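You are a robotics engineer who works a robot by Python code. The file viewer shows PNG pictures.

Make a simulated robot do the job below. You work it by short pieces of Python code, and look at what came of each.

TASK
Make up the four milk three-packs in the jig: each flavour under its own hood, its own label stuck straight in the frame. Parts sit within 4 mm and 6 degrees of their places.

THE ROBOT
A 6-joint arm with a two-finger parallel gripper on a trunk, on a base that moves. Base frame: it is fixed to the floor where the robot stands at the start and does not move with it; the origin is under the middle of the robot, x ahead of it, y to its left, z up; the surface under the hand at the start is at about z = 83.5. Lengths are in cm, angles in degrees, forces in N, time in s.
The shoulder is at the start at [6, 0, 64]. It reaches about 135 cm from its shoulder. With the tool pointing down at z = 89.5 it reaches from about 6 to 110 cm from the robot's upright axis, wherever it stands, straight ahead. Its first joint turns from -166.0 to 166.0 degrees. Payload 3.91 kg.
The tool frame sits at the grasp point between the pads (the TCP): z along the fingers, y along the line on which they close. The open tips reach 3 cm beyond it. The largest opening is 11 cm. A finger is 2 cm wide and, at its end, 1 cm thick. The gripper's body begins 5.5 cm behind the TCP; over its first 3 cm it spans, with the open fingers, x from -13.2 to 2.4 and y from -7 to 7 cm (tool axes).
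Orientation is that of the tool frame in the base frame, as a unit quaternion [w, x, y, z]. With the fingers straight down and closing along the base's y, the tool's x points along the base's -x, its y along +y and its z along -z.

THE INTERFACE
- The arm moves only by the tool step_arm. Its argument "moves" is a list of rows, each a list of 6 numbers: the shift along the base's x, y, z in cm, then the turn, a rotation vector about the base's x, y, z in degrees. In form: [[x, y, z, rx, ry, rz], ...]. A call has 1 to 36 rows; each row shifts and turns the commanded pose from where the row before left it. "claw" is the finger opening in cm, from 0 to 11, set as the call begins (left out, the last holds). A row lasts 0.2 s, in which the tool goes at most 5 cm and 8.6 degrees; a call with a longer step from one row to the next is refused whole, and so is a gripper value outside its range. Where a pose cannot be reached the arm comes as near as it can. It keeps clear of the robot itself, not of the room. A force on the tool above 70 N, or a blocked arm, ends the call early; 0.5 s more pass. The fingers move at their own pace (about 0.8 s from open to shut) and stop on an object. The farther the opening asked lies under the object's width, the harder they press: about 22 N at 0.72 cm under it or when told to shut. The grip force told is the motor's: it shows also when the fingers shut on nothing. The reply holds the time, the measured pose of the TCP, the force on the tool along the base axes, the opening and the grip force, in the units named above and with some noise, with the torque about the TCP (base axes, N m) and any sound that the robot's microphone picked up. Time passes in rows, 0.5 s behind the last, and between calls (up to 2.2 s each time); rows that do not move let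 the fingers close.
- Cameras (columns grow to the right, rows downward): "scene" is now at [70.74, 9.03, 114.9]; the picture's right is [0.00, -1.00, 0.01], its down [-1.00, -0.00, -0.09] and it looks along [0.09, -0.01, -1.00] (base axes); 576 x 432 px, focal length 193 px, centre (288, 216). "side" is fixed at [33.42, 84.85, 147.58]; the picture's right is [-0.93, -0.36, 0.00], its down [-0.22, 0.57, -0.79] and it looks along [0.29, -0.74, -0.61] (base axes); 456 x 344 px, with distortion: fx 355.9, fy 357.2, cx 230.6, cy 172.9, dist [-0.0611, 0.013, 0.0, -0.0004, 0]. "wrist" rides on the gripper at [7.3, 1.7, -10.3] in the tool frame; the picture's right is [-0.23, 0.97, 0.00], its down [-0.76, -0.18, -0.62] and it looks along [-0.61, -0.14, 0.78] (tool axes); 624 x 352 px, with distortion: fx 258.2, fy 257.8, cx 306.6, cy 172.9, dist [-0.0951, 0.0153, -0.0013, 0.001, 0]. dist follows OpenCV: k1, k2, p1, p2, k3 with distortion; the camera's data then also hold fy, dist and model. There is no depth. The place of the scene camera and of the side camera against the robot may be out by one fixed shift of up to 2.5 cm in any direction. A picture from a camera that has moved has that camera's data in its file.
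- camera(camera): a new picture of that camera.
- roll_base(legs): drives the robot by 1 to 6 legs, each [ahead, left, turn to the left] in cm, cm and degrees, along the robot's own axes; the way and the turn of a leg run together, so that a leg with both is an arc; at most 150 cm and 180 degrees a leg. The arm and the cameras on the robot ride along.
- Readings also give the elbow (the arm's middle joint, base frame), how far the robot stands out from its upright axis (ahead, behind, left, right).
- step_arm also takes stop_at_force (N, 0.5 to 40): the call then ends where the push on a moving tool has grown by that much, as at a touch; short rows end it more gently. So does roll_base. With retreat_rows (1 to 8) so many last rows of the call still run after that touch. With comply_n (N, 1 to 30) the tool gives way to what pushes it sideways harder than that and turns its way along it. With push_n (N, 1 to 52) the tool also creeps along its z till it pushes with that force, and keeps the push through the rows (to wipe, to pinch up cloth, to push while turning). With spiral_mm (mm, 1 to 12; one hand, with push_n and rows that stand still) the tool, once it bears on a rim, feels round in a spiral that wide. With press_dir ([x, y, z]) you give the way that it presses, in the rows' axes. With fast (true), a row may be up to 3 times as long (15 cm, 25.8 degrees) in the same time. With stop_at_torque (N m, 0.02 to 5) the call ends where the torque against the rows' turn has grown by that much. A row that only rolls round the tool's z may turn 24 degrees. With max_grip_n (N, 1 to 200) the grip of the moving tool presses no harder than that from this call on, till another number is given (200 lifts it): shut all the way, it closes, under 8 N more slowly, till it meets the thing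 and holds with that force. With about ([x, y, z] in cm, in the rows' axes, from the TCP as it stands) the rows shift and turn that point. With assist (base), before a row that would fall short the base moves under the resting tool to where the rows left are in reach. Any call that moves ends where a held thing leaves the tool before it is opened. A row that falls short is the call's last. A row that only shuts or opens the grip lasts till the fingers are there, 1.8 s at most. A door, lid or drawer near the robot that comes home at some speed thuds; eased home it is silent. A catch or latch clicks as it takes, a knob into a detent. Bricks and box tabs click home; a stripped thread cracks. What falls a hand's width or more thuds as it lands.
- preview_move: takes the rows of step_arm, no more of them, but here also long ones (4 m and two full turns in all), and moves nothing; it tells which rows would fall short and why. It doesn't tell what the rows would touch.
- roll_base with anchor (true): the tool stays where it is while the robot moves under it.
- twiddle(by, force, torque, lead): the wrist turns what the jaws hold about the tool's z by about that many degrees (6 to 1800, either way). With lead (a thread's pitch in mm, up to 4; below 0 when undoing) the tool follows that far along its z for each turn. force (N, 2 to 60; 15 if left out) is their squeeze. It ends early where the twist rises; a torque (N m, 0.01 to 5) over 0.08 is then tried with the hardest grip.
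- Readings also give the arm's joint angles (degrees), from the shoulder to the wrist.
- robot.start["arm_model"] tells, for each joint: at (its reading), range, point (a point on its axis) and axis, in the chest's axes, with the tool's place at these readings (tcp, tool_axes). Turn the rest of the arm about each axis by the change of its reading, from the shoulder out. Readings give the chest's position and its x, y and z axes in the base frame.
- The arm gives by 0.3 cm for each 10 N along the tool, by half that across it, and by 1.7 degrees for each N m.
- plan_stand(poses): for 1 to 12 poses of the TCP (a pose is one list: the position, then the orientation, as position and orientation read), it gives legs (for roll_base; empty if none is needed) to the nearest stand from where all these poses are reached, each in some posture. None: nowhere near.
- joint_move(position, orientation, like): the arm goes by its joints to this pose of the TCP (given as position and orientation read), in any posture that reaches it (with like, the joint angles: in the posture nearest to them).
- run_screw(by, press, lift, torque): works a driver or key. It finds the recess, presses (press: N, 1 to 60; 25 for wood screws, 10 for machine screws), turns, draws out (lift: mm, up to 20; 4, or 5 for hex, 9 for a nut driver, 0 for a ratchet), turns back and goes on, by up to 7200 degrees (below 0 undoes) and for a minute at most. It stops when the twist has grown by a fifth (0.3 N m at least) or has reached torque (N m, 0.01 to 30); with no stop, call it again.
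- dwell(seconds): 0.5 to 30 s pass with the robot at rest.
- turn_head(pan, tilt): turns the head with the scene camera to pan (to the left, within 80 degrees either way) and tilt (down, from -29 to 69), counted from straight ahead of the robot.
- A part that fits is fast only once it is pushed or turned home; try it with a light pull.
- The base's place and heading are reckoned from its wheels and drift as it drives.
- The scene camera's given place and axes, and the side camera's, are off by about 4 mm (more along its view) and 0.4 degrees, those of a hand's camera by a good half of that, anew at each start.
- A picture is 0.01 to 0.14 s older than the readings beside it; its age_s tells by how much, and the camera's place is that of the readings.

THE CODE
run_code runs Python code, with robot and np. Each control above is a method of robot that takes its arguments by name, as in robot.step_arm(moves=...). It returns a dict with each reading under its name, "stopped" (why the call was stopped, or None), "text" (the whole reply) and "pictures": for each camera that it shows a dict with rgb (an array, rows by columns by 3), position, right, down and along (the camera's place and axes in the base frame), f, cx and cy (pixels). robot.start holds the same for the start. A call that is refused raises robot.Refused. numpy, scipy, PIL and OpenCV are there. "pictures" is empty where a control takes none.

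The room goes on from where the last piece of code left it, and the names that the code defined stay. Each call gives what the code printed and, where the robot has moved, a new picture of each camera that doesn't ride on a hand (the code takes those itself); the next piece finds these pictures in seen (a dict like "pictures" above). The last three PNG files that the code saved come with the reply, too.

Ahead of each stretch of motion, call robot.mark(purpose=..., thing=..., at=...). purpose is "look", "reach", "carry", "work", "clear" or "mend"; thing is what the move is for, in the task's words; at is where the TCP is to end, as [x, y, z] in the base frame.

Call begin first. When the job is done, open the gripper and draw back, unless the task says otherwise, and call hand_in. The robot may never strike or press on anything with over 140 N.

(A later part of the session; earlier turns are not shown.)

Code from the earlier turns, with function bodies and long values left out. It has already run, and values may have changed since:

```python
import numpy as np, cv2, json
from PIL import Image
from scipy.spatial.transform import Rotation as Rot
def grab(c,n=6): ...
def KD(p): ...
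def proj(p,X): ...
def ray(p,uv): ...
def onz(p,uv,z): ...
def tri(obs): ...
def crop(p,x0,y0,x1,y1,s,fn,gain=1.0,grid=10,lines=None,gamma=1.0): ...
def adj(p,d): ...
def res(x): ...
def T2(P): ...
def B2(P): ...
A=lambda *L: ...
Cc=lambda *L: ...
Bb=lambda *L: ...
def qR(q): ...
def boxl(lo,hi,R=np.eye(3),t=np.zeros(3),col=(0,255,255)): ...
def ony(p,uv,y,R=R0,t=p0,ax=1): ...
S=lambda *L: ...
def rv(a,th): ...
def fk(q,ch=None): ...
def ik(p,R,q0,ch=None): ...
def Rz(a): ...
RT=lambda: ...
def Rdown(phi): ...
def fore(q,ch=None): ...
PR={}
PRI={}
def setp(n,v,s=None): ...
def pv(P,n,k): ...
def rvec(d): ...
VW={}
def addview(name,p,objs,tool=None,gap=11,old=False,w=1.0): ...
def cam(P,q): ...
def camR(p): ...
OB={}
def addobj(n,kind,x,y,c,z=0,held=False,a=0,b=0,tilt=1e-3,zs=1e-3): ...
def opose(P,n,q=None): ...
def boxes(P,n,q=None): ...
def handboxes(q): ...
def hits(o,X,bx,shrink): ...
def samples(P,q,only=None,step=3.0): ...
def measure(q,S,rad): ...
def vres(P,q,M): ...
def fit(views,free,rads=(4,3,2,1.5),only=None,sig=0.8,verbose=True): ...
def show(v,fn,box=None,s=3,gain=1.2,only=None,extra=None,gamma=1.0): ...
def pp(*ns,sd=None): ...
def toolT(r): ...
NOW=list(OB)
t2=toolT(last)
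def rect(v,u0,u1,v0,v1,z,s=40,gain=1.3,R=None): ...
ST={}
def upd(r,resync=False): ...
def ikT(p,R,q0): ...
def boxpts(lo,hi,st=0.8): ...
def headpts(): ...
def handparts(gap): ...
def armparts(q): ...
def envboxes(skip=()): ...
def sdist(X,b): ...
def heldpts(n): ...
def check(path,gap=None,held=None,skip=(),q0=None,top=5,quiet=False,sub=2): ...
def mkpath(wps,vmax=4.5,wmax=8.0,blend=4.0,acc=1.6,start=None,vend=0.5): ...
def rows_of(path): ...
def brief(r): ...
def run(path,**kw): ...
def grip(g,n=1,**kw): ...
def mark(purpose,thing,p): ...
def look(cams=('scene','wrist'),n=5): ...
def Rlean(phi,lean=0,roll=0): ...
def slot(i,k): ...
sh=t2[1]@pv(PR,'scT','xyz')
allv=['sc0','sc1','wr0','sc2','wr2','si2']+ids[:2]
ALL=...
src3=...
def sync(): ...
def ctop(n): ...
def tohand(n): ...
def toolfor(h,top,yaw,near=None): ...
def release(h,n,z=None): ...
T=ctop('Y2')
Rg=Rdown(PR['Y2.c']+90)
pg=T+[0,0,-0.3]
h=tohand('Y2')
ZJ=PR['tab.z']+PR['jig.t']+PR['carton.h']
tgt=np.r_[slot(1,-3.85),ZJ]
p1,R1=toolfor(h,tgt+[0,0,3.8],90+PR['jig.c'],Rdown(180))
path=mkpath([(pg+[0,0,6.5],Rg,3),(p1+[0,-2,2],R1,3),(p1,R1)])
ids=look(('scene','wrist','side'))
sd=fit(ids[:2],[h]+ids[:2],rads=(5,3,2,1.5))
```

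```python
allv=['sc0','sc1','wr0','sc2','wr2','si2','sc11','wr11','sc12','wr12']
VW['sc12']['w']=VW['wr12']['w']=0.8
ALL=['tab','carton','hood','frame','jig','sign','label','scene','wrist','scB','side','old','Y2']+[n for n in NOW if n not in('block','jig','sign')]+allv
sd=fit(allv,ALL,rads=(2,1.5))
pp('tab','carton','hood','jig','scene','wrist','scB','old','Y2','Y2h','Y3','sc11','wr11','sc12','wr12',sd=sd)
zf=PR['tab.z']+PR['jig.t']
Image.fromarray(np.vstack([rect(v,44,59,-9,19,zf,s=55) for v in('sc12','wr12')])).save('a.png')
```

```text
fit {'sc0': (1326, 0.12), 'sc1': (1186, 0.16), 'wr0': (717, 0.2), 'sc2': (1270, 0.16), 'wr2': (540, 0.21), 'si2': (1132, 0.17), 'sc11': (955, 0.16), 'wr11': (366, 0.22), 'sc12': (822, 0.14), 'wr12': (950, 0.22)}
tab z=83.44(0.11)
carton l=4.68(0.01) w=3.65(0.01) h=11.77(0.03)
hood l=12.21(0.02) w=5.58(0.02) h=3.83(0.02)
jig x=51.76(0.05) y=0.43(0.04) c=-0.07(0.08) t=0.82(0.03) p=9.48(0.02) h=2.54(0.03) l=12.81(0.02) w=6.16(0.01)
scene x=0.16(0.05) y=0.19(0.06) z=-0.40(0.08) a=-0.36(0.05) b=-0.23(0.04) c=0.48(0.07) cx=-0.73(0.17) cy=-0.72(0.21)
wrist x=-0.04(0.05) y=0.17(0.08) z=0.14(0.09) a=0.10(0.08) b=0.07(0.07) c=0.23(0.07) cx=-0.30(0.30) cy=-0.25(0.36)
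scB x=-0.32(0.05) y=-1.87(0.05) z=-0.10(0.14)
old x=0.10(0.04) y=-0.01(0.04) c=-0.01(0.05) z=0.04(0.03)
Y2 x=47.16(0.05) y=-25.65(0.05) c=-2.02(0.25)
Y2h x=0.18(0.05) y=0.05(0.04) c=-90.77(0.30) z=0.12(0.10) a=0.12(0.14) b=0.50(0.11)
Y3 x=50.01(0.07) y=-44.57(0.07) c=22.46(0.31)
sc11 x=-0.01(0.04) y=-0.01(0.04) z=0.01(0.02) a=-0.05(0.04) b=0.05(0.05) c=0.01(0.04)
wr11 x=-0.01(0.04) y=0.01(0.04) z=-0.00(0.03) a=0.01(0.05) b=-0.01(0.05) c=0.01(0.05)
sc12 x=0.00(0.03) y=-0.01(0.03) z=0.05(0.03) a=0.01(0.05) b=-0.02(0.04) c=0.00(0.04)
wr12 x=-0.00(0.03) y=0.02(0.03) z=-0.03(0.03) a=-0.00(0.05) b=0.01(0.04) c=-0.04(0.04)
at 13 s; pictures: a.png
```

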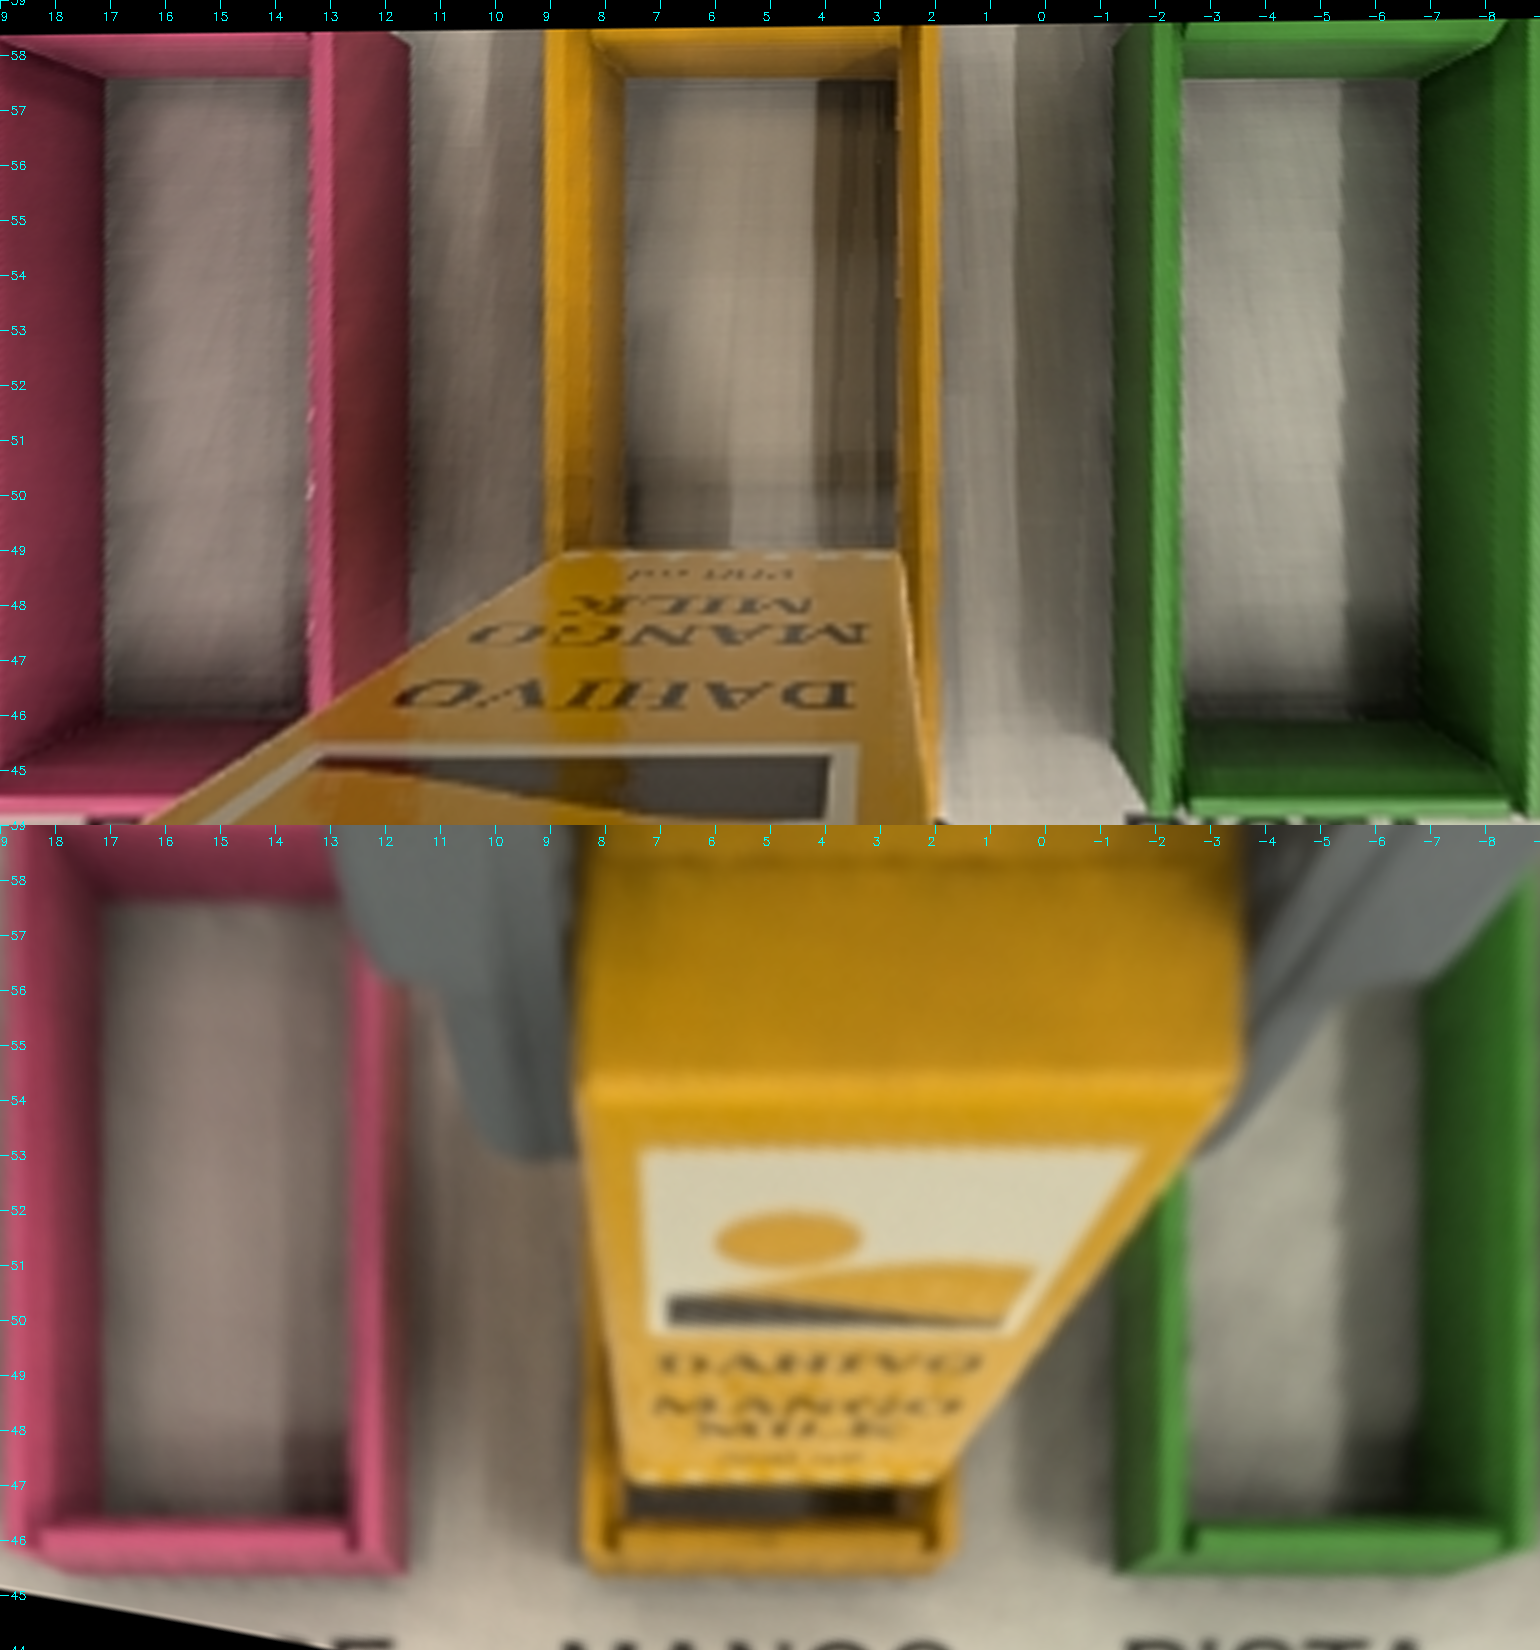

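```python
def trim(k=0.35):
    ST['cp']=ST['cp']+k*(ST['p']-ST['cp']); ST['cR']=Rot.from_rotvec(k*Rot.from_matrix(ST['R']@ST['cR'].T).as_rotvec()).as_matrix()@ST['cR']
def heldnow(h):
    R,t=opose(PR,h,{'tool':(ST['p'],ST['R'])}); H=PR[OB[h]['kind']+'.h']; b=t-R[:,2]*H
    print('held top',t,'bottom',b,'yaw',round(np.degrees(np.arctan2(R[1,0],R[0,0])),1)); return t,b
ST['cp']=ST['cp']+np.array([0.1,-0.06,0.2])
ZJ=PR['tab.z']+PR['jig.t']+PR['carton.h']
tgt=np.r_[slot(1,-3.85),ZJ]; print(tgt); heldnow(h)
PR[h+'.c']=-90.3
p1,R1=toolfor(h,tgt,90+PR['jig.c'])
path=mkpath([(p1+[0,0,2.9],R1,0.5),(p1+[0,0,-0.15],R1)],vmax=1.0,acc=1.0,vend=0.3)
r=run(path,stop_at_force=8); heldnow(h)
```

```text
[47.92  5.17 96.03]
held top [ 47.83   5.12 100.09] bottom [48.    5.09 88.32] yaw 89.1
t=15.4 p=[48.02  5.19 95.89] dp=[-0.08 -0.03  0.13] dR=[-0.22 -0.37  0.28] F=[ 0.65 -0.62  1.6 ] Tq=[ 0.04 -0.14 -0.05] gap=4.77 gf=22.6 stopped=None
    ["joints allow a turn about the tool's z of: [150.0, -190.0]"]
held top [47.84  5.14 96.01] bottom [47.91  5.1  84.24] yaw 90.2
at 15 s; pictures: scene, side
```

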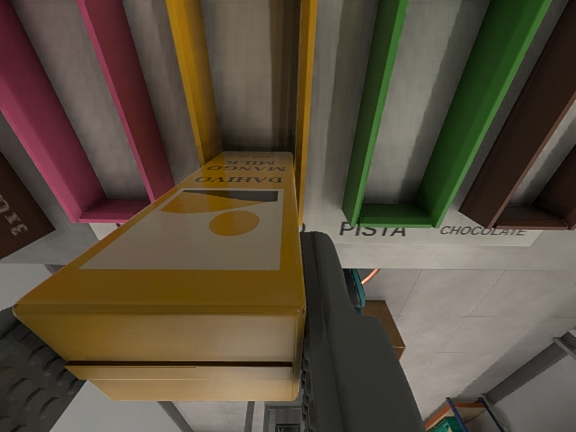

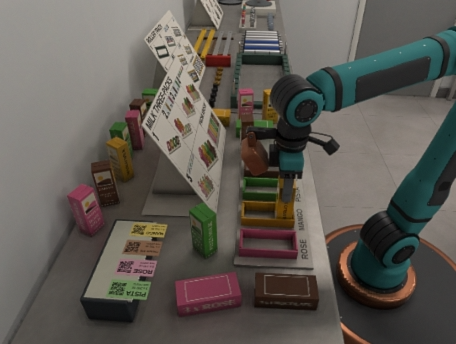

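```python
release(h,'Y2p')
mark('clear','mango carton',ST['p']+[0,0,7])
r=grip(7.2)
T=ctop('Y3'); Rg=Rdown(PR['Y3.c']+90)
path=mkpath([(ST['cp']+[0,0,7.5],ST['cR'],3),(T+[0,3,7],Rg,3),(T+[0,0,5],Rg)]); L,_,_=check(path,7.2)
assert L[0][1][0]>0.8
mark('reach','mango carton',T)
r=run(path); trim()
ids=look()
sd=fit(ids,['Y3','P3']+ids,rads=(3,2,1.5)); pp('Y3','P3',*ids,sd=sd)
show(ids[0],'a.png',s=2);show(ids[1],'b.png',s=2)
```

```text
set at [47.84  5.14 96.01] 90.2
t=15.9 p=[48.09  5.21 95.79] dp=[-0.01 -0.01  0.03] dR=[-0.09 -0.27  0.28] F=[-0.79  0.14 -0.8 ] Tq=[ 0.    0.01 -0.02] gap=7.17 gf=0.0 stopped=None
    ['mean force: [-0.14, -0.21, 0.65]', "joints allow a turn about the tool's z of: [150.0, -190.0]"]
rows 16 ikerr 0.00 qend [ 26.  -7. 105.   0.  82.  24.] limit margin [126.  62.  27. 164.  27. 146.] max dq [7. 2. 3. 0. 3. 2.]
    fingers-Y2p 1.2@0; fingers-Y3 2.4@16; fingers-P3 2.7@16; fingers-B3 5.0@10; body-Y2p 5.2@0
t=19.6 p=[ 50.04 -44.64 100.12] dp=[ 0.03 -0.07 -0.09] dR=[-0.08  0.08  0.38] F=[ 0.07 -0.12  0.9 ] Tq=[0.02 0.   0.  ] gap=7.17 gf=0.0 stopped=None
    ["joints allow a turn about the tool's z of: [140.0, -190.0]"]
fit {'sc13': (712, 0.2), 'wr13': (419, 0.22)}
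Y3 x=50.05(0.01) y=-44.60(0.01) c=22.09(0.30)
P3 x=58.90(0.01) y=-44.17(0.01) c=11.25(0.26)
sc13 x=0.00(0.02) y=0.03(0.01) z=0.00(0.01) a=-0.03(0.02) b=-0.00(0.04) c=0.02(0.03)
wr13 x=-0.02(0.02) y=-0.02(0.02) z=-0.05(0.02) a=0.00(0.05) b=0.02(0.04) c=0.06(0.04)
at 20 s; pictures: scene, side, a.png, b.png
```

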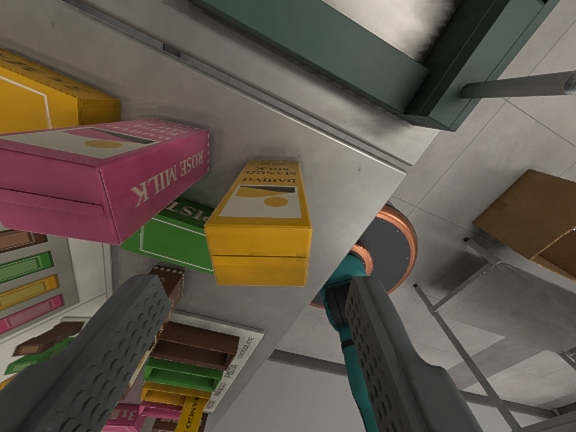

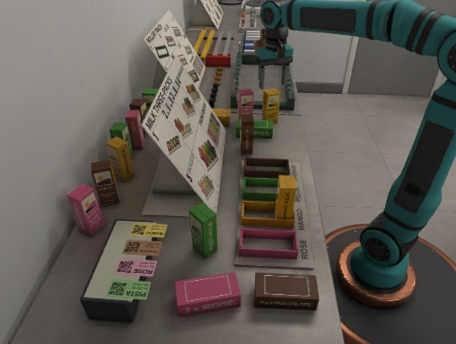

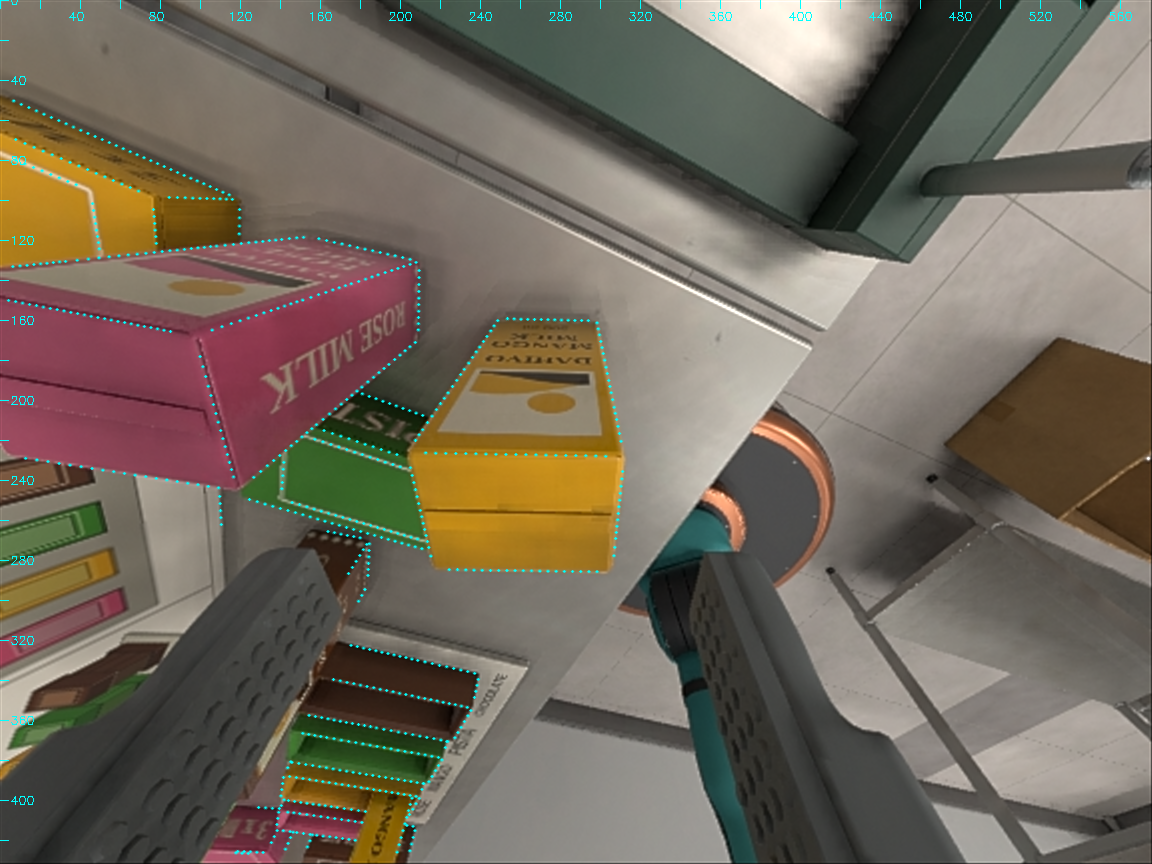

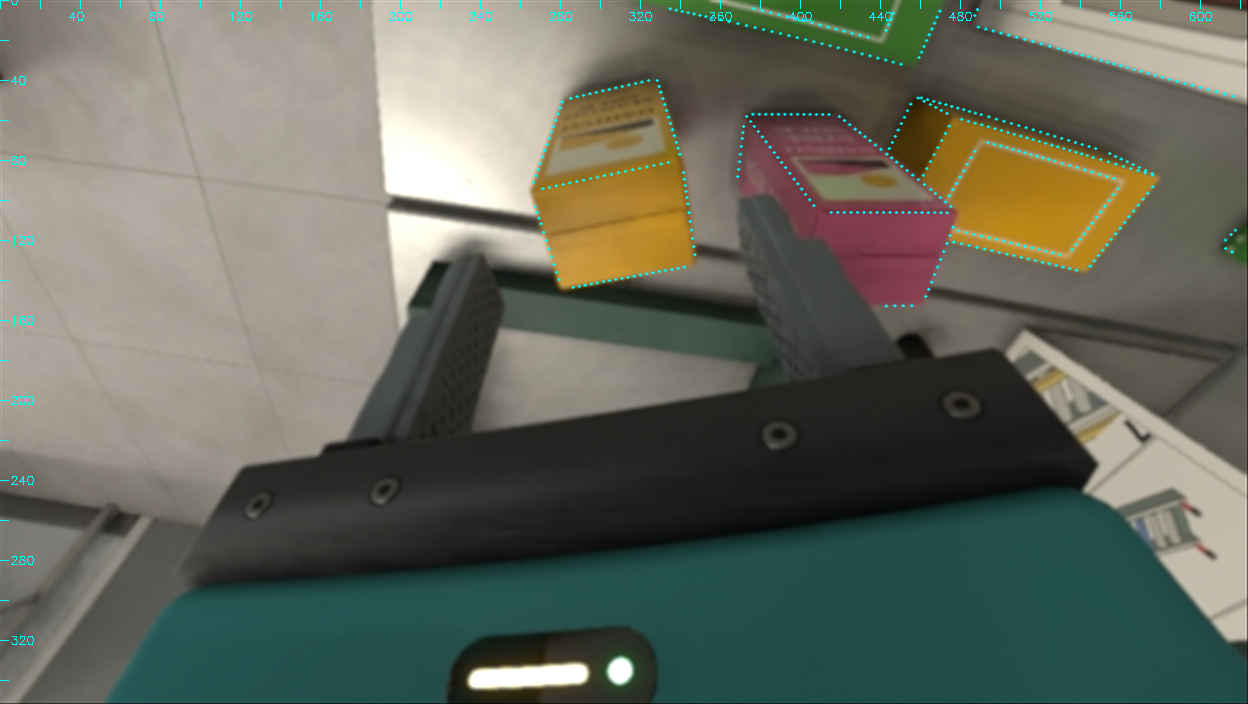

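```python
c1=cam(PR,VW['sc13']); c2=cam(PR,VW['si2']); c3=cam(PR,VW['wr0']); c4=cam(PR,VW['wr2'])
print(onz(c1,[(465,90)],87),onz(c1,[(455,130),(404,112)],83.5))
print('far pin',tri([(c3,(98.5,221)),(c4,(89,186))]))
crop(VW['si0'] if 'si0' in VW else c2,215,20,305,120,10,'a.png',1.3)
crop(c4,40,130,150,240,8,'b.png',1.3)
crop(c3,50,160,160,270,8,'c.png',1.3)
```

```text
[[ 40.91 -56.45  87.  ]] [[ 36.86 -55.15  83.5 ]
 [ 41.99 -54.47  83.5 ]]
far pin (array([ 63.46, -56.25,  94.07]), [array([ 0.2, -0.1]), array([-0.2,  0. ])])
at 20 s; pictures: a.png, b.png, c.png
```

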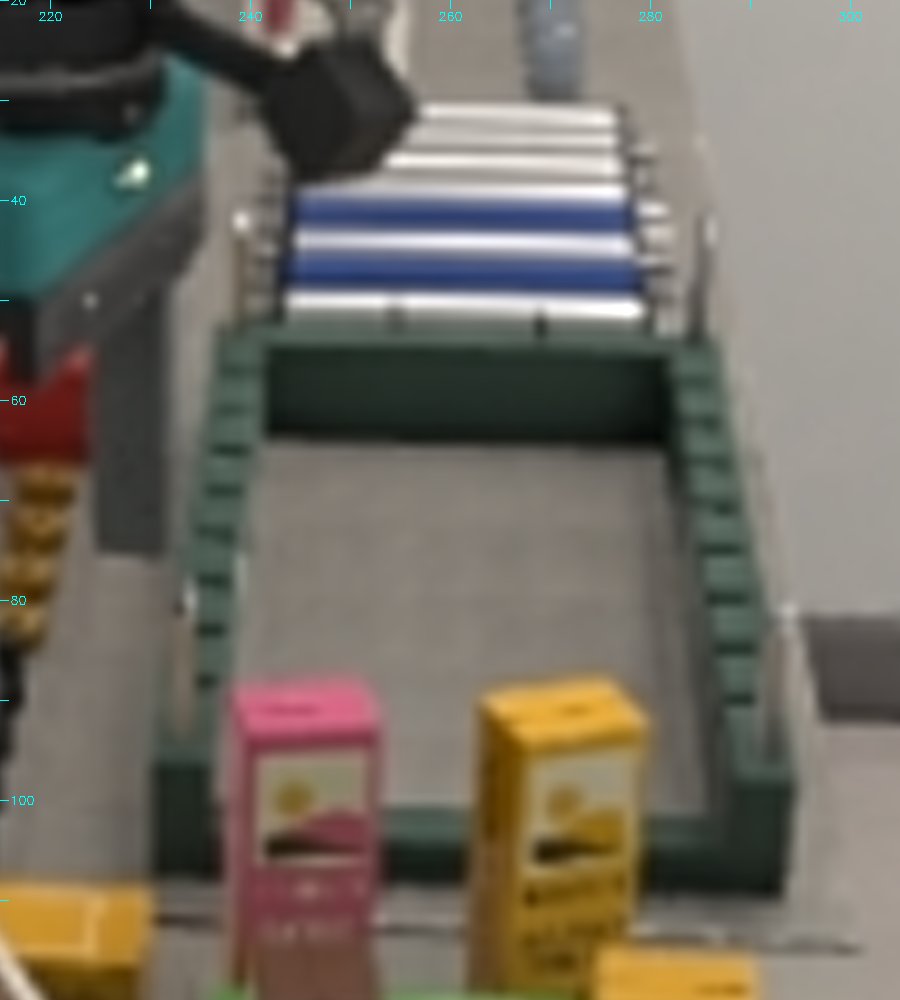

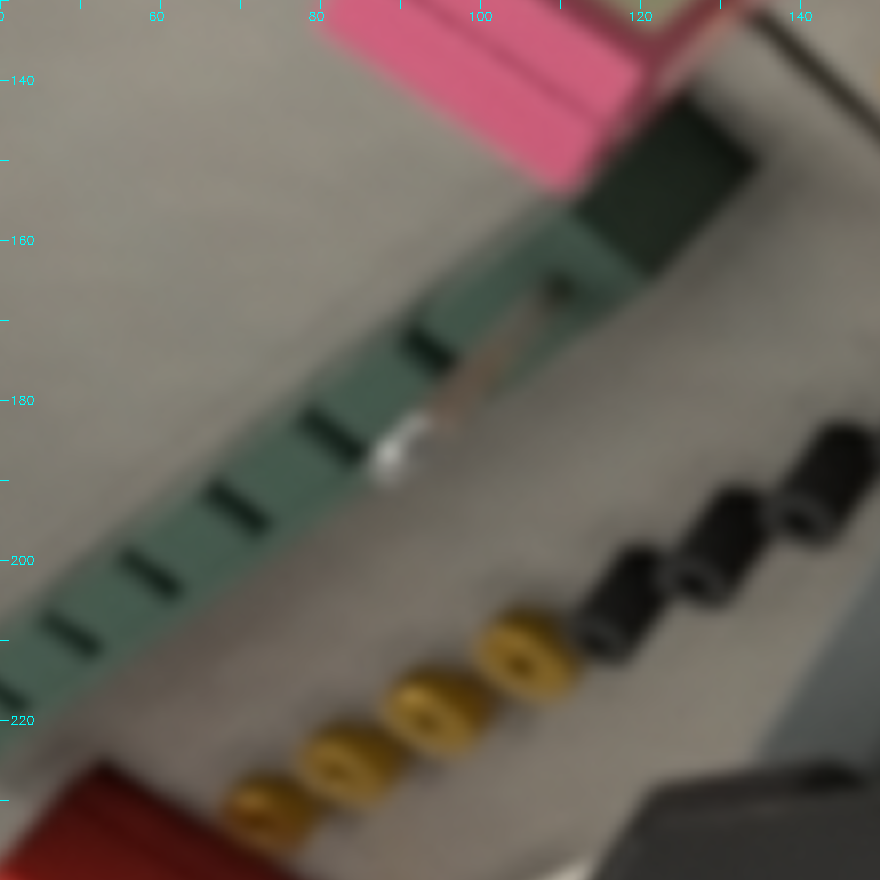

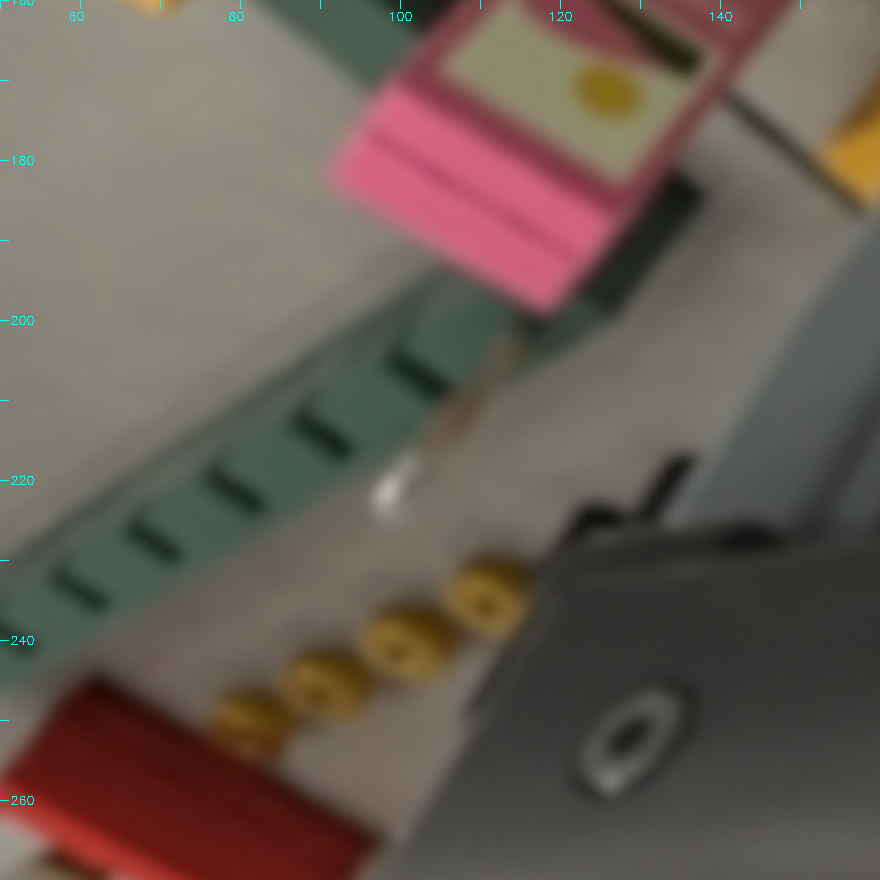

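```python
_env0=envboxes
def envboxes(skip=()):
    E=_env0(skip); ab=lambda lo,hi:(np.eye(3),(np.array(lo)+hi)/2,(np.array(hi)-np.array(lo))/2)
    E['track']=ab((39,-90,83.5),(65.5,-54,88.2)); E['pin1']=ab((62.9,-57,83.5),(64,-55.7,95)); E['pin2']=ab((40.3,-57,83.5),(41.8,-55.5,95))
    return E
NAME={'Y':'mango','P':'rose','G':'pista','B':'chocolate'}
def safe(L,m=0.6,ign=()):
    bad=[(k,v) for k,v in L if v[0]<m and not any(k[0]==a and k[1].startswith(b) for a,b in ign)]
    assert not bad,bad
def take(n,Rg,dz=-0.3,claw=4.1,off=(0,0,0)):
    pg=ctop(n)+[0,0,dz]+np.array(off); path=mkpath([(pg,Rg)]); L,_,_=check(path); safe(L,0.4)
    mark('reach',NAME[n[0]]+' carton',pg); r=run(path); assert not r['stopped']; trim()
    r=grip(claw); return tohand(n)
def inhand(h,more=(),cams=('scene','wrist')):
    ids=look(cams); sd=fit(ids,[h]+list(more)+ids,rads=(4,2.5,1.5)); pp(h,*more,*ids); heldnow(h)
    Image.fromarray(np.vstack([np.pad(show(i,None,s=2),((0,0),(0,1248-2*VW[i]['rgb'].shape[1]),(0,0))) for i in ids[:2]])).save('a.png'); return ids
h=take('Y3',Rdown(PR['Y3.c']+90))
tgt=np.r_[slot(1,0.5),ZJ]
p1,R1=toolfor(h,tgt+[0,0,3.8],90+PR['jig.c'],Rdown(180))
path=mkpath([(ST['cp']+[0,0,7],ST['cR'],3),(np.array([51,-20,102]),Rdown(150),8),(p1+[1.3,-5,1.5],R1,3),(p1,R1)]); L,_,_=check(path,4.77,held=h,top=7,skip=('table',)); safe(L,0.4)
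mark('carry','mango carton',p1-[0,0,3.8])
r=run(path); trim()
ids=inhand(h,['Y2p'])
```

```text
rows 4 ikerr 0.00 qend [ 26.  -6. 110.   0.  77.  25.] limit margin [138.  77.  37. 164.  33. 147.] max dq [0. 0. 2. 0. 2. 0.]
    fingers-Y3 1.2@1.5; fingers-P3 1.2@4; head-P3 4.4@4; body-Y3 5.2@4; body-P3 5.2@4
t=20.9 p=[ 50.23 -44.73  94.83] dp=[ 0.17 -0.13 -0.08] dR=[-0.09  0.24  0.25] F=[0.03 0.1  0.2 ] Tq=[ 0.01 -0.01  0.02] gap=7.17 gf=0.1 stopped=None
    ["joints allow a turn about the tool's z of: [140.0, -190.0]"]
t=21.5 p=[ 49.98 -44.65  94.77] dp=[-0.14 -0.01 -0.11] dR=[-0.06  0.16  0.16] F=[0.06 0.19 0.1 ] Tq=[-0.05 -0.02  0.01] gap=4.78 gf=15.4 stopped=None
    ['mean force: [0.12, -0.11, 0.18]', "joints allow a turn about the tool's z of: [140.0, -190.0]"]
in hand [ 0.02 -0.09  0.44] -90.2 [-0.26  0.01 -0.  ]
rows 16 ikerr 0.00 qend [-36. -16. 114.  -0.  83.  19.] limit margin [128.  65.  33. 164.  29. 147.] max dq [6. 3. 3. 0. 3. 3.]
    held-Y2p 0.8@16; held-jig12 1.3@16; held-jig13 1.3@16; fingers-Y2p 1.7@16; held-B3 2.1@7; held-jig22 2.3@13.5; fingers-P3 2.4@0
t=25.3 p=[52.26  5.23 99.46] dp=[-0.03  0.06  0.07] dR=[ 0.11 -0.02 -0.12] F=[-0.55  0.59 -1.8 ] Tq=[ 0.04 -0.    0.01] gap=4.78 gf=22.4 stopped=None
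    ["joints allow a turn about the tool's z of: [150.0, -190.0]"]
fit {'sc14': (790, 0.16), 'wr14': (918, 0.23)}
Y3h x=0.07 y=-0.04 c=-91.05 z=0.36 a=0.18 b=0.51
Y2p x=47.85 y=5.24 c=90.55 z=0.82
sc14 x=-0.02 y=-0.01 z=0.04 a=0.01 b=-0.01 c=0.01
wr14 x=-0.09 y=-0.08 z=-0.01 a=-0.08 b=-0.04 c=0.00
held top [52.19  5.27 99.82] bottom [52.3   5.25 88.05] yaw 88.8
at 25 s; pictures: scene, side, a.png
```

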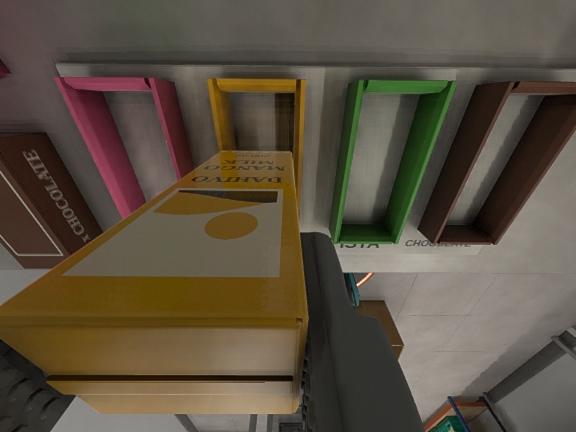

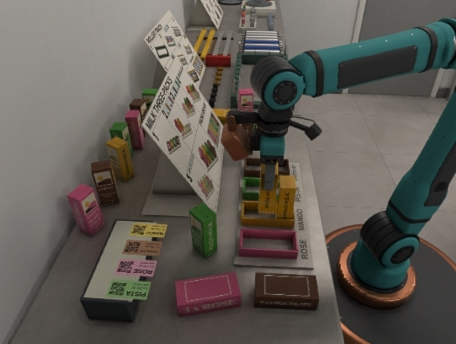

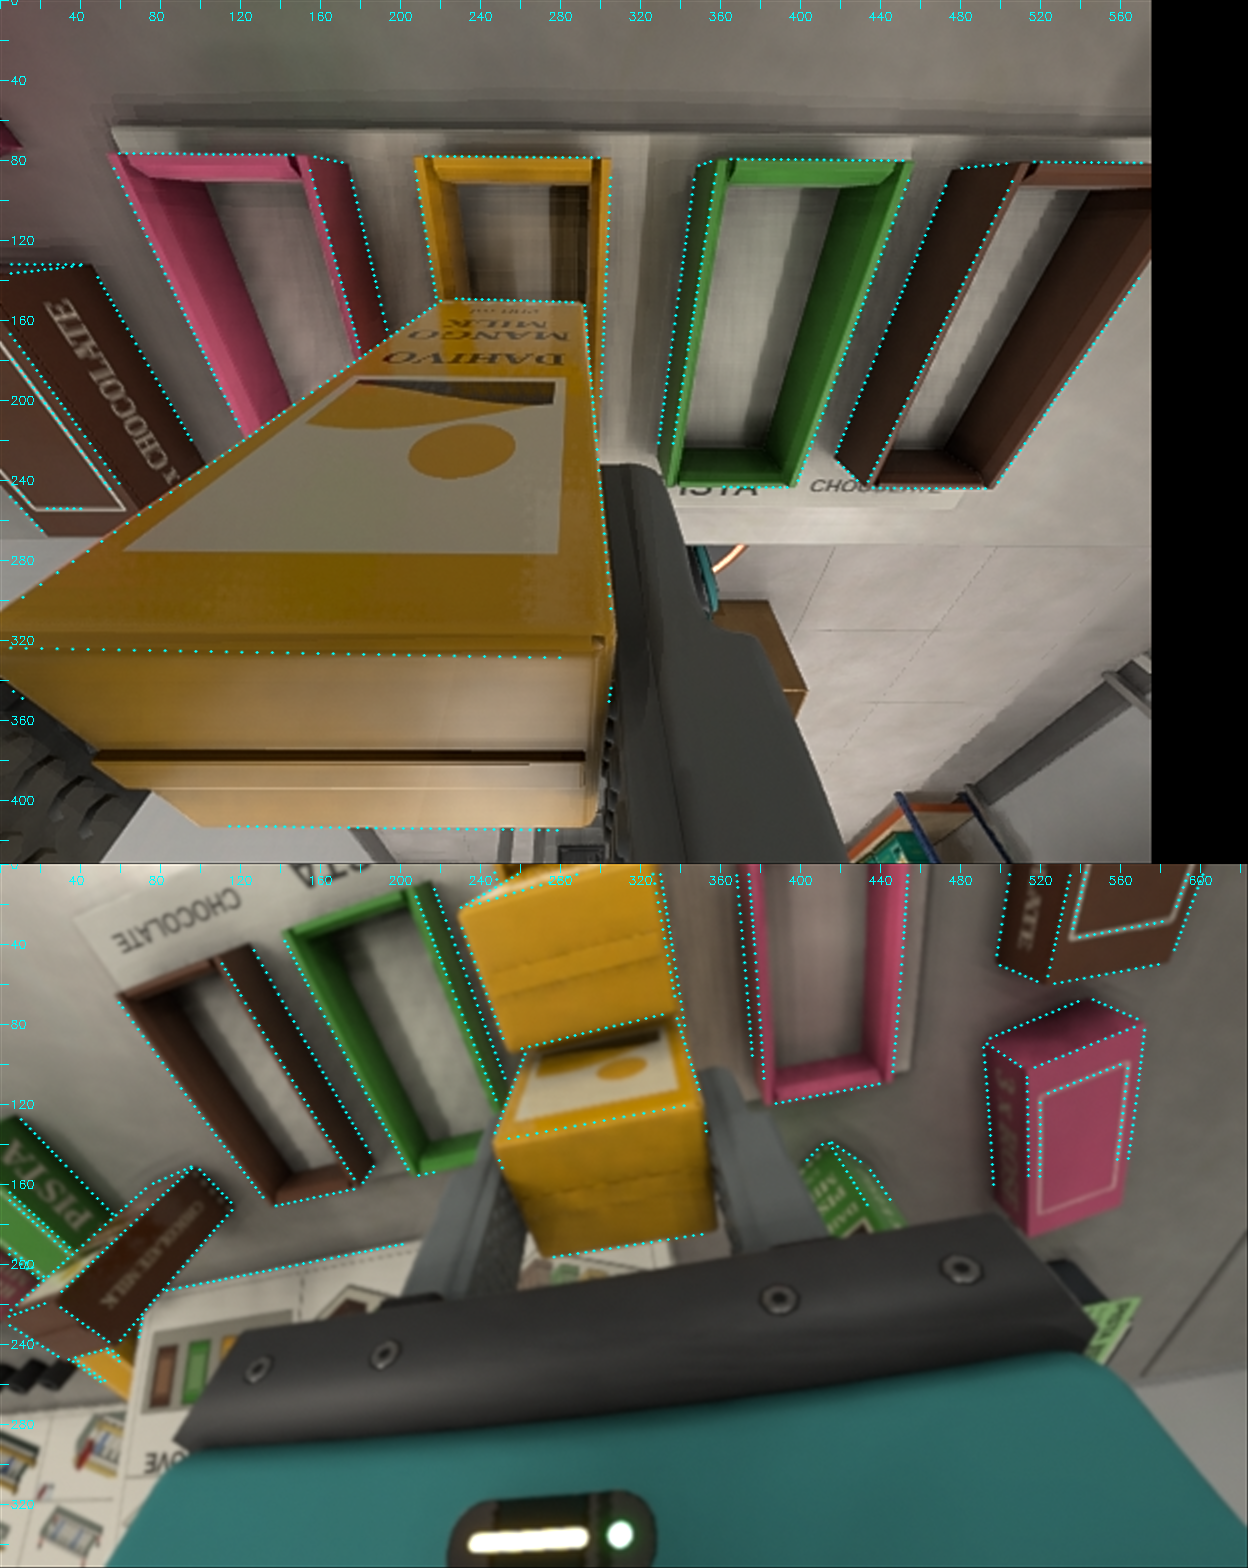

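```python
s1=open('lib1.py').read()
old="Lc,X=Lc[ok],X[ok]; uv=proj(c,X)"
new="""Lc,X=Lc[ok],X[ok]
            rr=RND.get(OB[n]['kind'],0) if m=='all' else 0
            if rr:
                e2=np.zeros(3); e2[ax]=A_[ax]; cen=A_*h-rr*e2; vd=ol-cen; nn=np.zeros(3)
                if all(vis): nn=e2/np.sqrt(2)
                else:
                    nn[ax]=[-vd[ax[1]],vd[ax[0]]]; nn/=np.linalg.norm(nn); nn*=np.sign(nn@e2)
                Lc=Lc+rr*(nn-e2)/h; X=(Lc*h)@R.T+t
            uv=proj(c,X)"""
assert old in s1
s1=s1.replace(old,new); i0=s1.index('def samples'); i1=s1.index('def measure'); RND={'carton':0.15,'hood':0.04}; exec(s1[i0:i1])
setp('carton.l',4.8,0.03); setp('carton.w',3.78,0.1); setp('carton.h',11.85,0.15)
for hh in('Y2h','Y3h'): PRI[hh+'.c']=(-90,0.2); PRI[hh+'.y']=(0,0.03); PRI[hh+'.a']=(0,0.2)
allv=['sc0','sc1','wr0','sc2','wr2','si2','sc11','wr11','sc12','wr12','sc13','wr13','sc14','wr14']
VW['sc14']['w']=VW['wr14']['w']=0.8
ALL=['tab','carton','hood','frame','label','scene','wrist','scB','side','old']+[n for n in OB if n!='block']+allv
sd=fit(allv,ALL,rads=(2.5,2,1.5))
pp('tab','carton','hood','frame','jig','scene','wrist','scB','old','Y2','Y2h','Y3','Y3h','Y2p','P3','Y1','sc12','wr12','sc14','wr14',sd=sd); heldnow(h)
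```

```text
fit {'sc0': (1315, 0.13), 'sc1': (1188, 0.15), 'wr0': (714, 0.22), 'sc2': (1269, 0.15), 'wr2': (546, 0.21), 'si2': (1146, 0.17), 'sc11': (966, 0.17), 'wr11': (364, 0.21), 'sc12': (816, 0.11), 'wr12': (933, 0.2), 'sc13': (714, 0.19), 'wr13': (420, 0.2), 'sc14': (786, 0.12), 'wr14': (898, 0.22)}
tab z=83.44(0.09)
carton l=4.75(0.01) w=3.74(0.01) h=11.84(0.02)
hood l=12.24(0.02) w=5.60(0.01) h=3.86(0.02)
frame l=8.56(0.02) w=4.31(0.01)
jig x=51.76(0.04) y=0.45(0.02) c=-0.07(0.06) t=0.83(0.03) p=9.47(0.01) h=2.56(0.02) l=12.80(0.02) w=6.16(0.01)
scene x=0.17(0.04) y=0.22(0.06) z=-0.41(0.08) a=-0.39(0.04) b=-0.25(0.04) c=0.49(0.05) cx=-0.60(0.14) cy=-0.56(0.19)
wrist x=-0.07(0.03) y=0.17(0.06) z=0.12(0.07) a=0.08(0.07) b=0.08(0.05) c=0.24(0.05) cx=-0.37(0.27) cy=-0.18(0.32)
scB x=-0.33(0.04) y=-1.87(0.04) z=-0.09(0.12)
old x=0.12(0.04) y=0.01(0.03) c=-0.01(0.04) z=0.04(0.03)
Y2 x=47.17(0.04) y=-25.63(0.03) c=-1.94(0.24)
Y2h x=0.13(0.04) y=0.03(0.02) c=-89.95(0.17) z=0.15(0.09) a=0.07(0.11) b=-0.03(0.13)
Y3 x=50.02(0.05) y=-44.57(0.05) c=22.26(0.22)
Y3h x=0.04(0.04) y=-0.03(0.02) c=-90.07(0.17) z=0.39(0.09) a=-0.04(0.11) b=0.11(0.13)
Y2p x=47.85(0.04) y=5.27(0.03) c=90.66(0.47) z=0.82
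P3 x=58.88(0.05) y=-44.15(0.05) c=11.11(0.22)
Y1 x=92.82(0.12) y=-9.70(0.16) c=-34.57(1.97)
sc12 x=0.01(0.03) y=-0.01(0.03) z=0.02(0.02) a=-0.01(0.05) b=-0.02(0.04) c=0.00(0.04)
wr12 x=0.04(0.03) y=0.05(0.03) z=-0.03(0.02) a=-0.00(0.05) b=0.03(0.04) c=-0.05(0.03)
sc14 x=-0.00(0.03) y=-0.00(0.03) z=0.02(0.02) a=-0.01(0.05) b=0.00(0.04) c=-0.01(0.04)
wr14 x=-0.06(0.03) y=-0.06(0.03) z=-0.01(0.02) a=-0.05(0.05) b=-0.03(0.04) c=-0.00(0.04)
held top [52.22  5.26 99.85] bottom [52.24  5.29 88.01] yaw 89.7
at 25 s; pictures: none, as the robot has not moved
```

```python
def lower(h,i,k,dk=0.0,dz=-0.15,f=8):
    ZJ=PR['tab.z']+PR['jig.t']+PR['carton.h']
    p1,R1=toolfor(h,np.r_[slot(i,k),ZJ],90+PR['jig.c']); up=ST['cp'][2]-p1[2]
    path=mkpath([(p1+[dk,0,min(2.9,up-0.6) if up<6 else up-0.6],R1,0.5),(p1+[dk*0.5,0,1.2],R1,0.5),(p1+[0,0,dz],R1)],vmax=1.0,acc=1.0,vend=0.3)
    r=run(path,stop_at_force=f); t,b=heldnow(h); print('target',slot(i,k),ZJ); return r
r=lower(h,1,-0.03,0.2)
```

```text
t=27.3 p=[51.67  5.28 95.57] dp=[-0.11  0.13  0.01] dR=[ 0.04 -0.11 -0.19] F=[ 0.18  0.57 -0.8 ] Tq=[-0.08 -0.01  0.  ] gap=4.78 gf=22.1 stopped=None
    ["joints allow a turn about the tool's z of: [150.0, -190.0]"]
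held top [51.63  5.31 95.96] bottom [51.65  5.32 84.12] yaw 89.7
target [51.74  5.18] 96.10367791673788
at 27 s; pictures: scene, side
```

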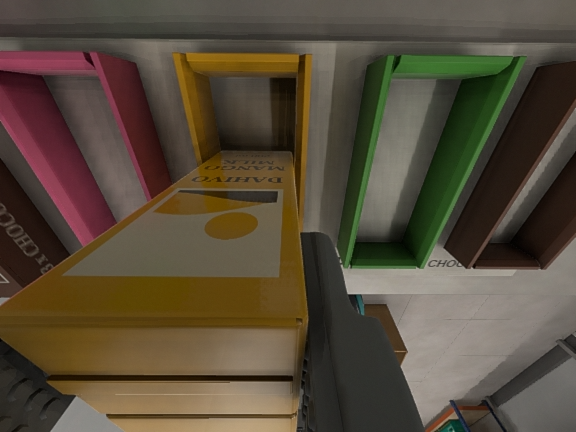

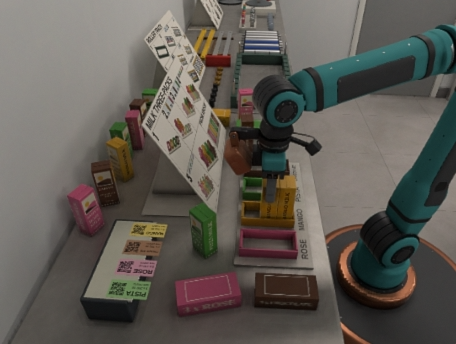

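```python
WALL=100.5
def evalgrasp(n,phi,lean=0,roll=0,dz=0.3,gap=6.6,off=(0,0,0),q0=None):
    R=Rlean(phi,lean,roll); p=ctop(n)+[0,0,dz]+R[:,2]*0+np.array(off)-np.r_[R[:2,2]*1.5,0]
    q,e=ikT(p,R,q0 if q0 is not None else np.array([-15,22,73,0,85,170-phi]))
    L,Q,e=check([(p+[0,0,z],R) for z in(0,4,8,12)],gap,skip=(n,),q0=q,quiet=True,sub=1)
    print(n,phi,lean,roll,q.round(0),round(e,2),'; '.join(f'{a}-{b} {d:.1f}@{i:g}' for (a,b),(d,i) in L[:4])); return p,R
for lean in(0,10,15,20): evalgrasp('Y1',55.4,lean)
for lean in(-10,-20): evalgrasp('Y1',235.4,lean)
for n,phis in[('P1',(69.6,249.6)),('P2',(97,277)),('B1',(112,292)),('B2',(85,265)),('G1',(88,268)),('G2',(90,270))]:
    for phi in phis:
        for lean in(0,10,-10): evalgrasp(n,phi,lean)
```

```text
Y1 55.4 0 0 [-17.  21.  75.  -0.  84. 124.] 0.0 cam-wall -0.7@0; body-wall 1.1@0; head-stand 1.3@0; camarm-wall 1.8@0
Y1 55.4 10 0 [-14.  19.  78.   9.  77. 120.] 0.0 head-stand 0.1@0; cam-wall 0.6@0; body-wall 1.8@0; forearm-sign 2.0@0
Y1 55.4 15 0 [-13.  18.  80.  13.  74. 118.] 0.0 head-stand -0.3@0; cam-wall 1.3@0; forearm-sign 1.6@0; body-stand 1.9@0
Y1 55.4 20 0 [-12.  17.  82.  18.  71. 115.] 0.0 head-stand -0.6@0; forearm-sign 1.0@0; body-stand 1.3@0; bracket-stand 1.5@0
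Y1 235.4 -10 0 [-14.  19.  78.   9.  77. -60.] 0.0 head-wall -0.1@0; cam-stand 1.0@0; body-wall 1.8@0; forearm-sign 2.0@0
Y1 235.4 -20 0 [-12.  17.  82.  18.  71. -65.] 0.0 cam-stand -0.7@0; forearm-sign 1.0@0; head-wall 1.1@0; body-stand 1.3@0
P1 69.6 0 0 [-31.  26.  68.  -0.  86. 124.] 0.0 cam-wall -0.8@0; body-wall -0.8@0; wrist-wall 0.5@3; fingers-wall 1.0@0
P1 69.6 10 0 [-28.  24.  72.   9.  79. 120.] 0.0 body-wall -0.3@0; cam-wall -0.0@0; fingers-wall 1.2@0; wrist-wall 1.9@3
P1 69.6 -10 0 [-33.  28.  65.  -8.  93. 126.] 0.0 cam-wall -1.5@0; body-wall -1.5@0; wrist-wall -0.8@0; camarm-wall 0.5@0
P1 249.6 0 0 [-31.  26.  68.  -0.  86. -56.] 0.0 head-wall -1.0@0; body-wall -0.8@0; wrist-wall 0.5@3; fingers-wall 1.0@0
P1 249.6 10 0 [-33.  28.  65.  -8.  93. -54.] 0.0 head-wall -1.6@0; body-wall -1.5@0; wrist-wall -0.8@0; fingers-wall 0.6@0
P1 249.6 -10 0 [-28.  24.  72.   9.  79. -60.] 0.0 head-wall -0.4@0; body-wall -0.3@0; fingers-wall 1.2@0; wrist-wall 1.9@3
P2 97 0 0 [-5. 24. 71.  0. 85. 71.] 0.0 body-wall 0.7@0; wrist-wall 1.9@0; forearm-sign 2.1@0; fingers-wall 2.4@0
P2 97 10 0 [-3. 25. 70.  9. 89. 68.] 0.0 body-wall 0.5@0; wrist-wall 1.4@0; forearm-sign 1.7@0; fingers-wall 2.2@0
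P2 97 -10 0 [ -8.  23.  74. -10.  81.  75.] 0.0 body-wall 0.9@0; forearm-sign 1.9@0; wrist-wall 2.4@3; fingers-wall 2.4@0
P2 277 0 0 [  -5.   24.   71.    0.   85. -109.] 0.0 body-wall 0.7@0; wrist-wall 1.9@0; forearm-sign 2.1@0; fingers-wall 2.4@0
P2 277 10 0 [  -8.   23.   74.  -10.   81. -105.] 0.0 body-wall 0.9@0; forearm-sign 1.9@0; head-G1 2.3@0; wrist-wall 2.4@3
P2 277 -10 0 [  -3.   25.   70.    9.   89. -112.] 0.0 body-wall 0.5@0; wrist-wall 1.4@0; forearm-sign 1.7@0; fingers-wall 2.2@0
B1 112 0 0 [-25.  22.  73.  -0.  84.  76.] 0.0 head-wall 0.3@0; body-wall 0.8@0; wrist-wall 2.2@0; forearm-sign 2.3@0
B1 112 10 0 [-22.  24.  72.  10.  87.  72.] 0.0 head-wall -0.3@0; body-wall 0.0@0; wrist-wall 0.8@3; forearm-sign 2.0@0
B1 112 -10 0 [-27.  21.  75. -10.  81.  79.] 0.0 head-wall 1.0@0; body-wall 1.2@0; forearm-sign 2.0@0; fingers-wall 2.7@0
B1 292 0 0 [ -25.   22.   74.   -0.   84. -104.] 0.0 body-wall 0.8@0; wrist-wall 2.2@0; forearm-sign 2.3@0; fingers-wall 2.6@0
B1 292 10 0 [ -27.   21.   75.  -10.   81. -101.] 0.0 body-wall 1.2@0; forearm-sign 2.0@0; head-P1 2.3@0; fingers-wall 2.7@0
B1 292 -10 0 [ -22.   23.   72.   10.   87. -108.] 0.0 body-wall 0.0@0; wrist-wall 0.8@3; forearm-sign 2.0@0; fingers-wall 2.1@0
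B2 85 0 0 [-0. 27. 67.  0. 86. 78.] 0.0 body-wall 0.2@0; wrist-wall 1.2@3; forearm-sign 1.8@0; fingers-wall 1.8@0
B2 85 10 0 [ 2. 28. 66. 10. 89. 75.] 0.0 body-wall 0.3@0; forearm-sign 1.4@0; wrist-wall 1.5@0; fingers-wall 1.9@0
B2 85 -10 0 [ -3.  26.  69. -10.  84.  82.] 0.0 body-wall 0.1@0; wrist-wall 0.9@3; forearm-sign 1.7@0; fingers-wall 1.7@0
B2 265 0 0 [  -0.   27.   67.    0.   86. -102.] 0.0 body-wall 0.2@0; wrist-wall 1.2@3; forearm-sign 1.8@0; fingers-wall 1.8@0
B2 265 10 0 [ -3.  26.  69. -10.  84. -98.] 0.0 body-wall 0.1@0; wrist-wall 0.9@3; forearm-sign 1.7@0; fingers-wall 1.7@0
B2 265 -10 0 [   2.   28.   66.   10.   89. -105.] 0.0 body-wall 0.3@0; forearm-sign 1.4@0; wrist-wall 1.5@0; fingers-wall 1.9@0
G1 88 0 0 [-11.  24.  70.  -0.  85.  86.] 0.0 body-wall -1.0@0; wrist-wall 0.1@0; fingers-wall 0.5@0; cam-wall 1.1@0
G1 88 10 0 [-8. 25. 70. 10. 86. 82.] 0.0 body-wall -0.9@0; wrist-wall 0.2@0; fingers-wall 0.6@0; cam-wall 1.2@0
G1 88 -10 0 [-13.  24.  71. -10.  85.  89.] 0.0 body-wall -1.1@0; wrist-wall -0.0@3; fingers-wall 0.5@0; cam-wall 1.0@0
G1 268 0 0 [-11.  24.  70.  -0.  85. -94.] 0.0 body-wall -1.0@0; wrist-wall 0.1@0; fingers-wall 0.5@0; head-wall 1.4@0
G1 268 10 0 [-13.  24.  71. -10.  85. -91.] 0.0 body-wall -1.1@0; wrist-wall -0.0@3; fingers-wall 0.5@0; head-wall 1.4@0
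G1 268 -10 0 [ -8.  25.  70.  10.  86. -98.] 0.0 body-wall -0.9@0; wrist-wall 0.2@0; fingers-wall 0.6@0; head-wall 1.5@0
G2 90 0 0 [ 6. 28. 66.  0. 87. 67.] 0.0 head-sign2 -0.4@1; bracket-sign2 -0.1@0; forearm-sign 1.6@0; body-wall 2.5@0
G2 90 10 0 [ 8. 29. 63.  9. 92. 65.] 0.0 head-sign2 -0.4@1; bracket-sign2 -0.4@0; wrist-sign2 2.1@0; forearm-sign 2.2@0
G2 90 -10 0 [ 3. 26. 68. -9. 82. 71.] 0.0 head-sign2 0.4@0; forearm-sign 1.5@0; bracket-sign2 2.3@0; body-wall 2.5@0
G2 270 0 0 [   6.   28.   66.    0.   87. -113.] 0.0 cam-sign2 -0.1@0; forearm-sign 1.6@0; camarm-sign2 2.1@0; body-wall 2.5@0
G2 270 10 0 [   3.   26.   68.   -9.   82. -109.] 0.0 forearm-sign 1.5@0; cam-sign2 1.7@0; head-B2 2.3@0; body-wall 2.5@0
G2 270 -10 0 [   8.   29.   63.    9.   92. -115.] 0.0 cam-sign2 -1.0@0; camarm-sign2 0.1@0; wrist-sign2 2.2@0; forearm-sign 2.2@0
at 27 s; pictures: none, as the robot has not moved
```

```python
q=VW['si11']; c=cam(PR,q); tp,tR=q['tool']
L=[]
for y in(-7,-6,6,7): L.append((tp+tR@[2.4,y,-11],tp+tR@[2.4,y,-5],(255,255,0) if abs(y)==6 else (255,0,0)))
crop(c,255,0,345,112,11,'a.png',1.5,lines=L)
q=VW['wr11']; c=cam(PR,q); tp,tR=q['tool']
print(ony(c,[(121,234),(87,288),(499,174),(549,232),(100,293),(540,245)],2.4,tR,tp,0))
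print('fingertips',ony(c,[(239,128),(372,99)],1.0,tR,tp,0),ony(c,[(250,153)],-1.0,tR,tp,0))
print('finger step',ony(c,[(213,155),(201,160),(403,118),(415,120),(169,220),(456,179)],1.0,tR,tp,0))
```

```text
[[ 2.4  -5.24 -5.72]
 [ 2.4  -5.22 -7.49]
 [ 2.4   5.34 -5.7 ]
 [ 2.4   5.34 -7.49]
 [ 2.4  -4.66 -7.65]
 [ 2.4   5.01 -7.72]]
fingertips [[ 1.   -3.74  2.67]
 [ 1.    3.82  2.82]] [[-1.   -3.88  3.05]]
finger step [[ 1.   -4.61  0.25]
 [ 1.   -5.2   0.  ]
 [ 1.    4.7   0.21]
 [ 1.    5.13 -0.16]
 [ 1.   -5.21 -3.95]
 [ 1.    5.13 -4.2 ]]
at 27 s; pictures: a.png
```

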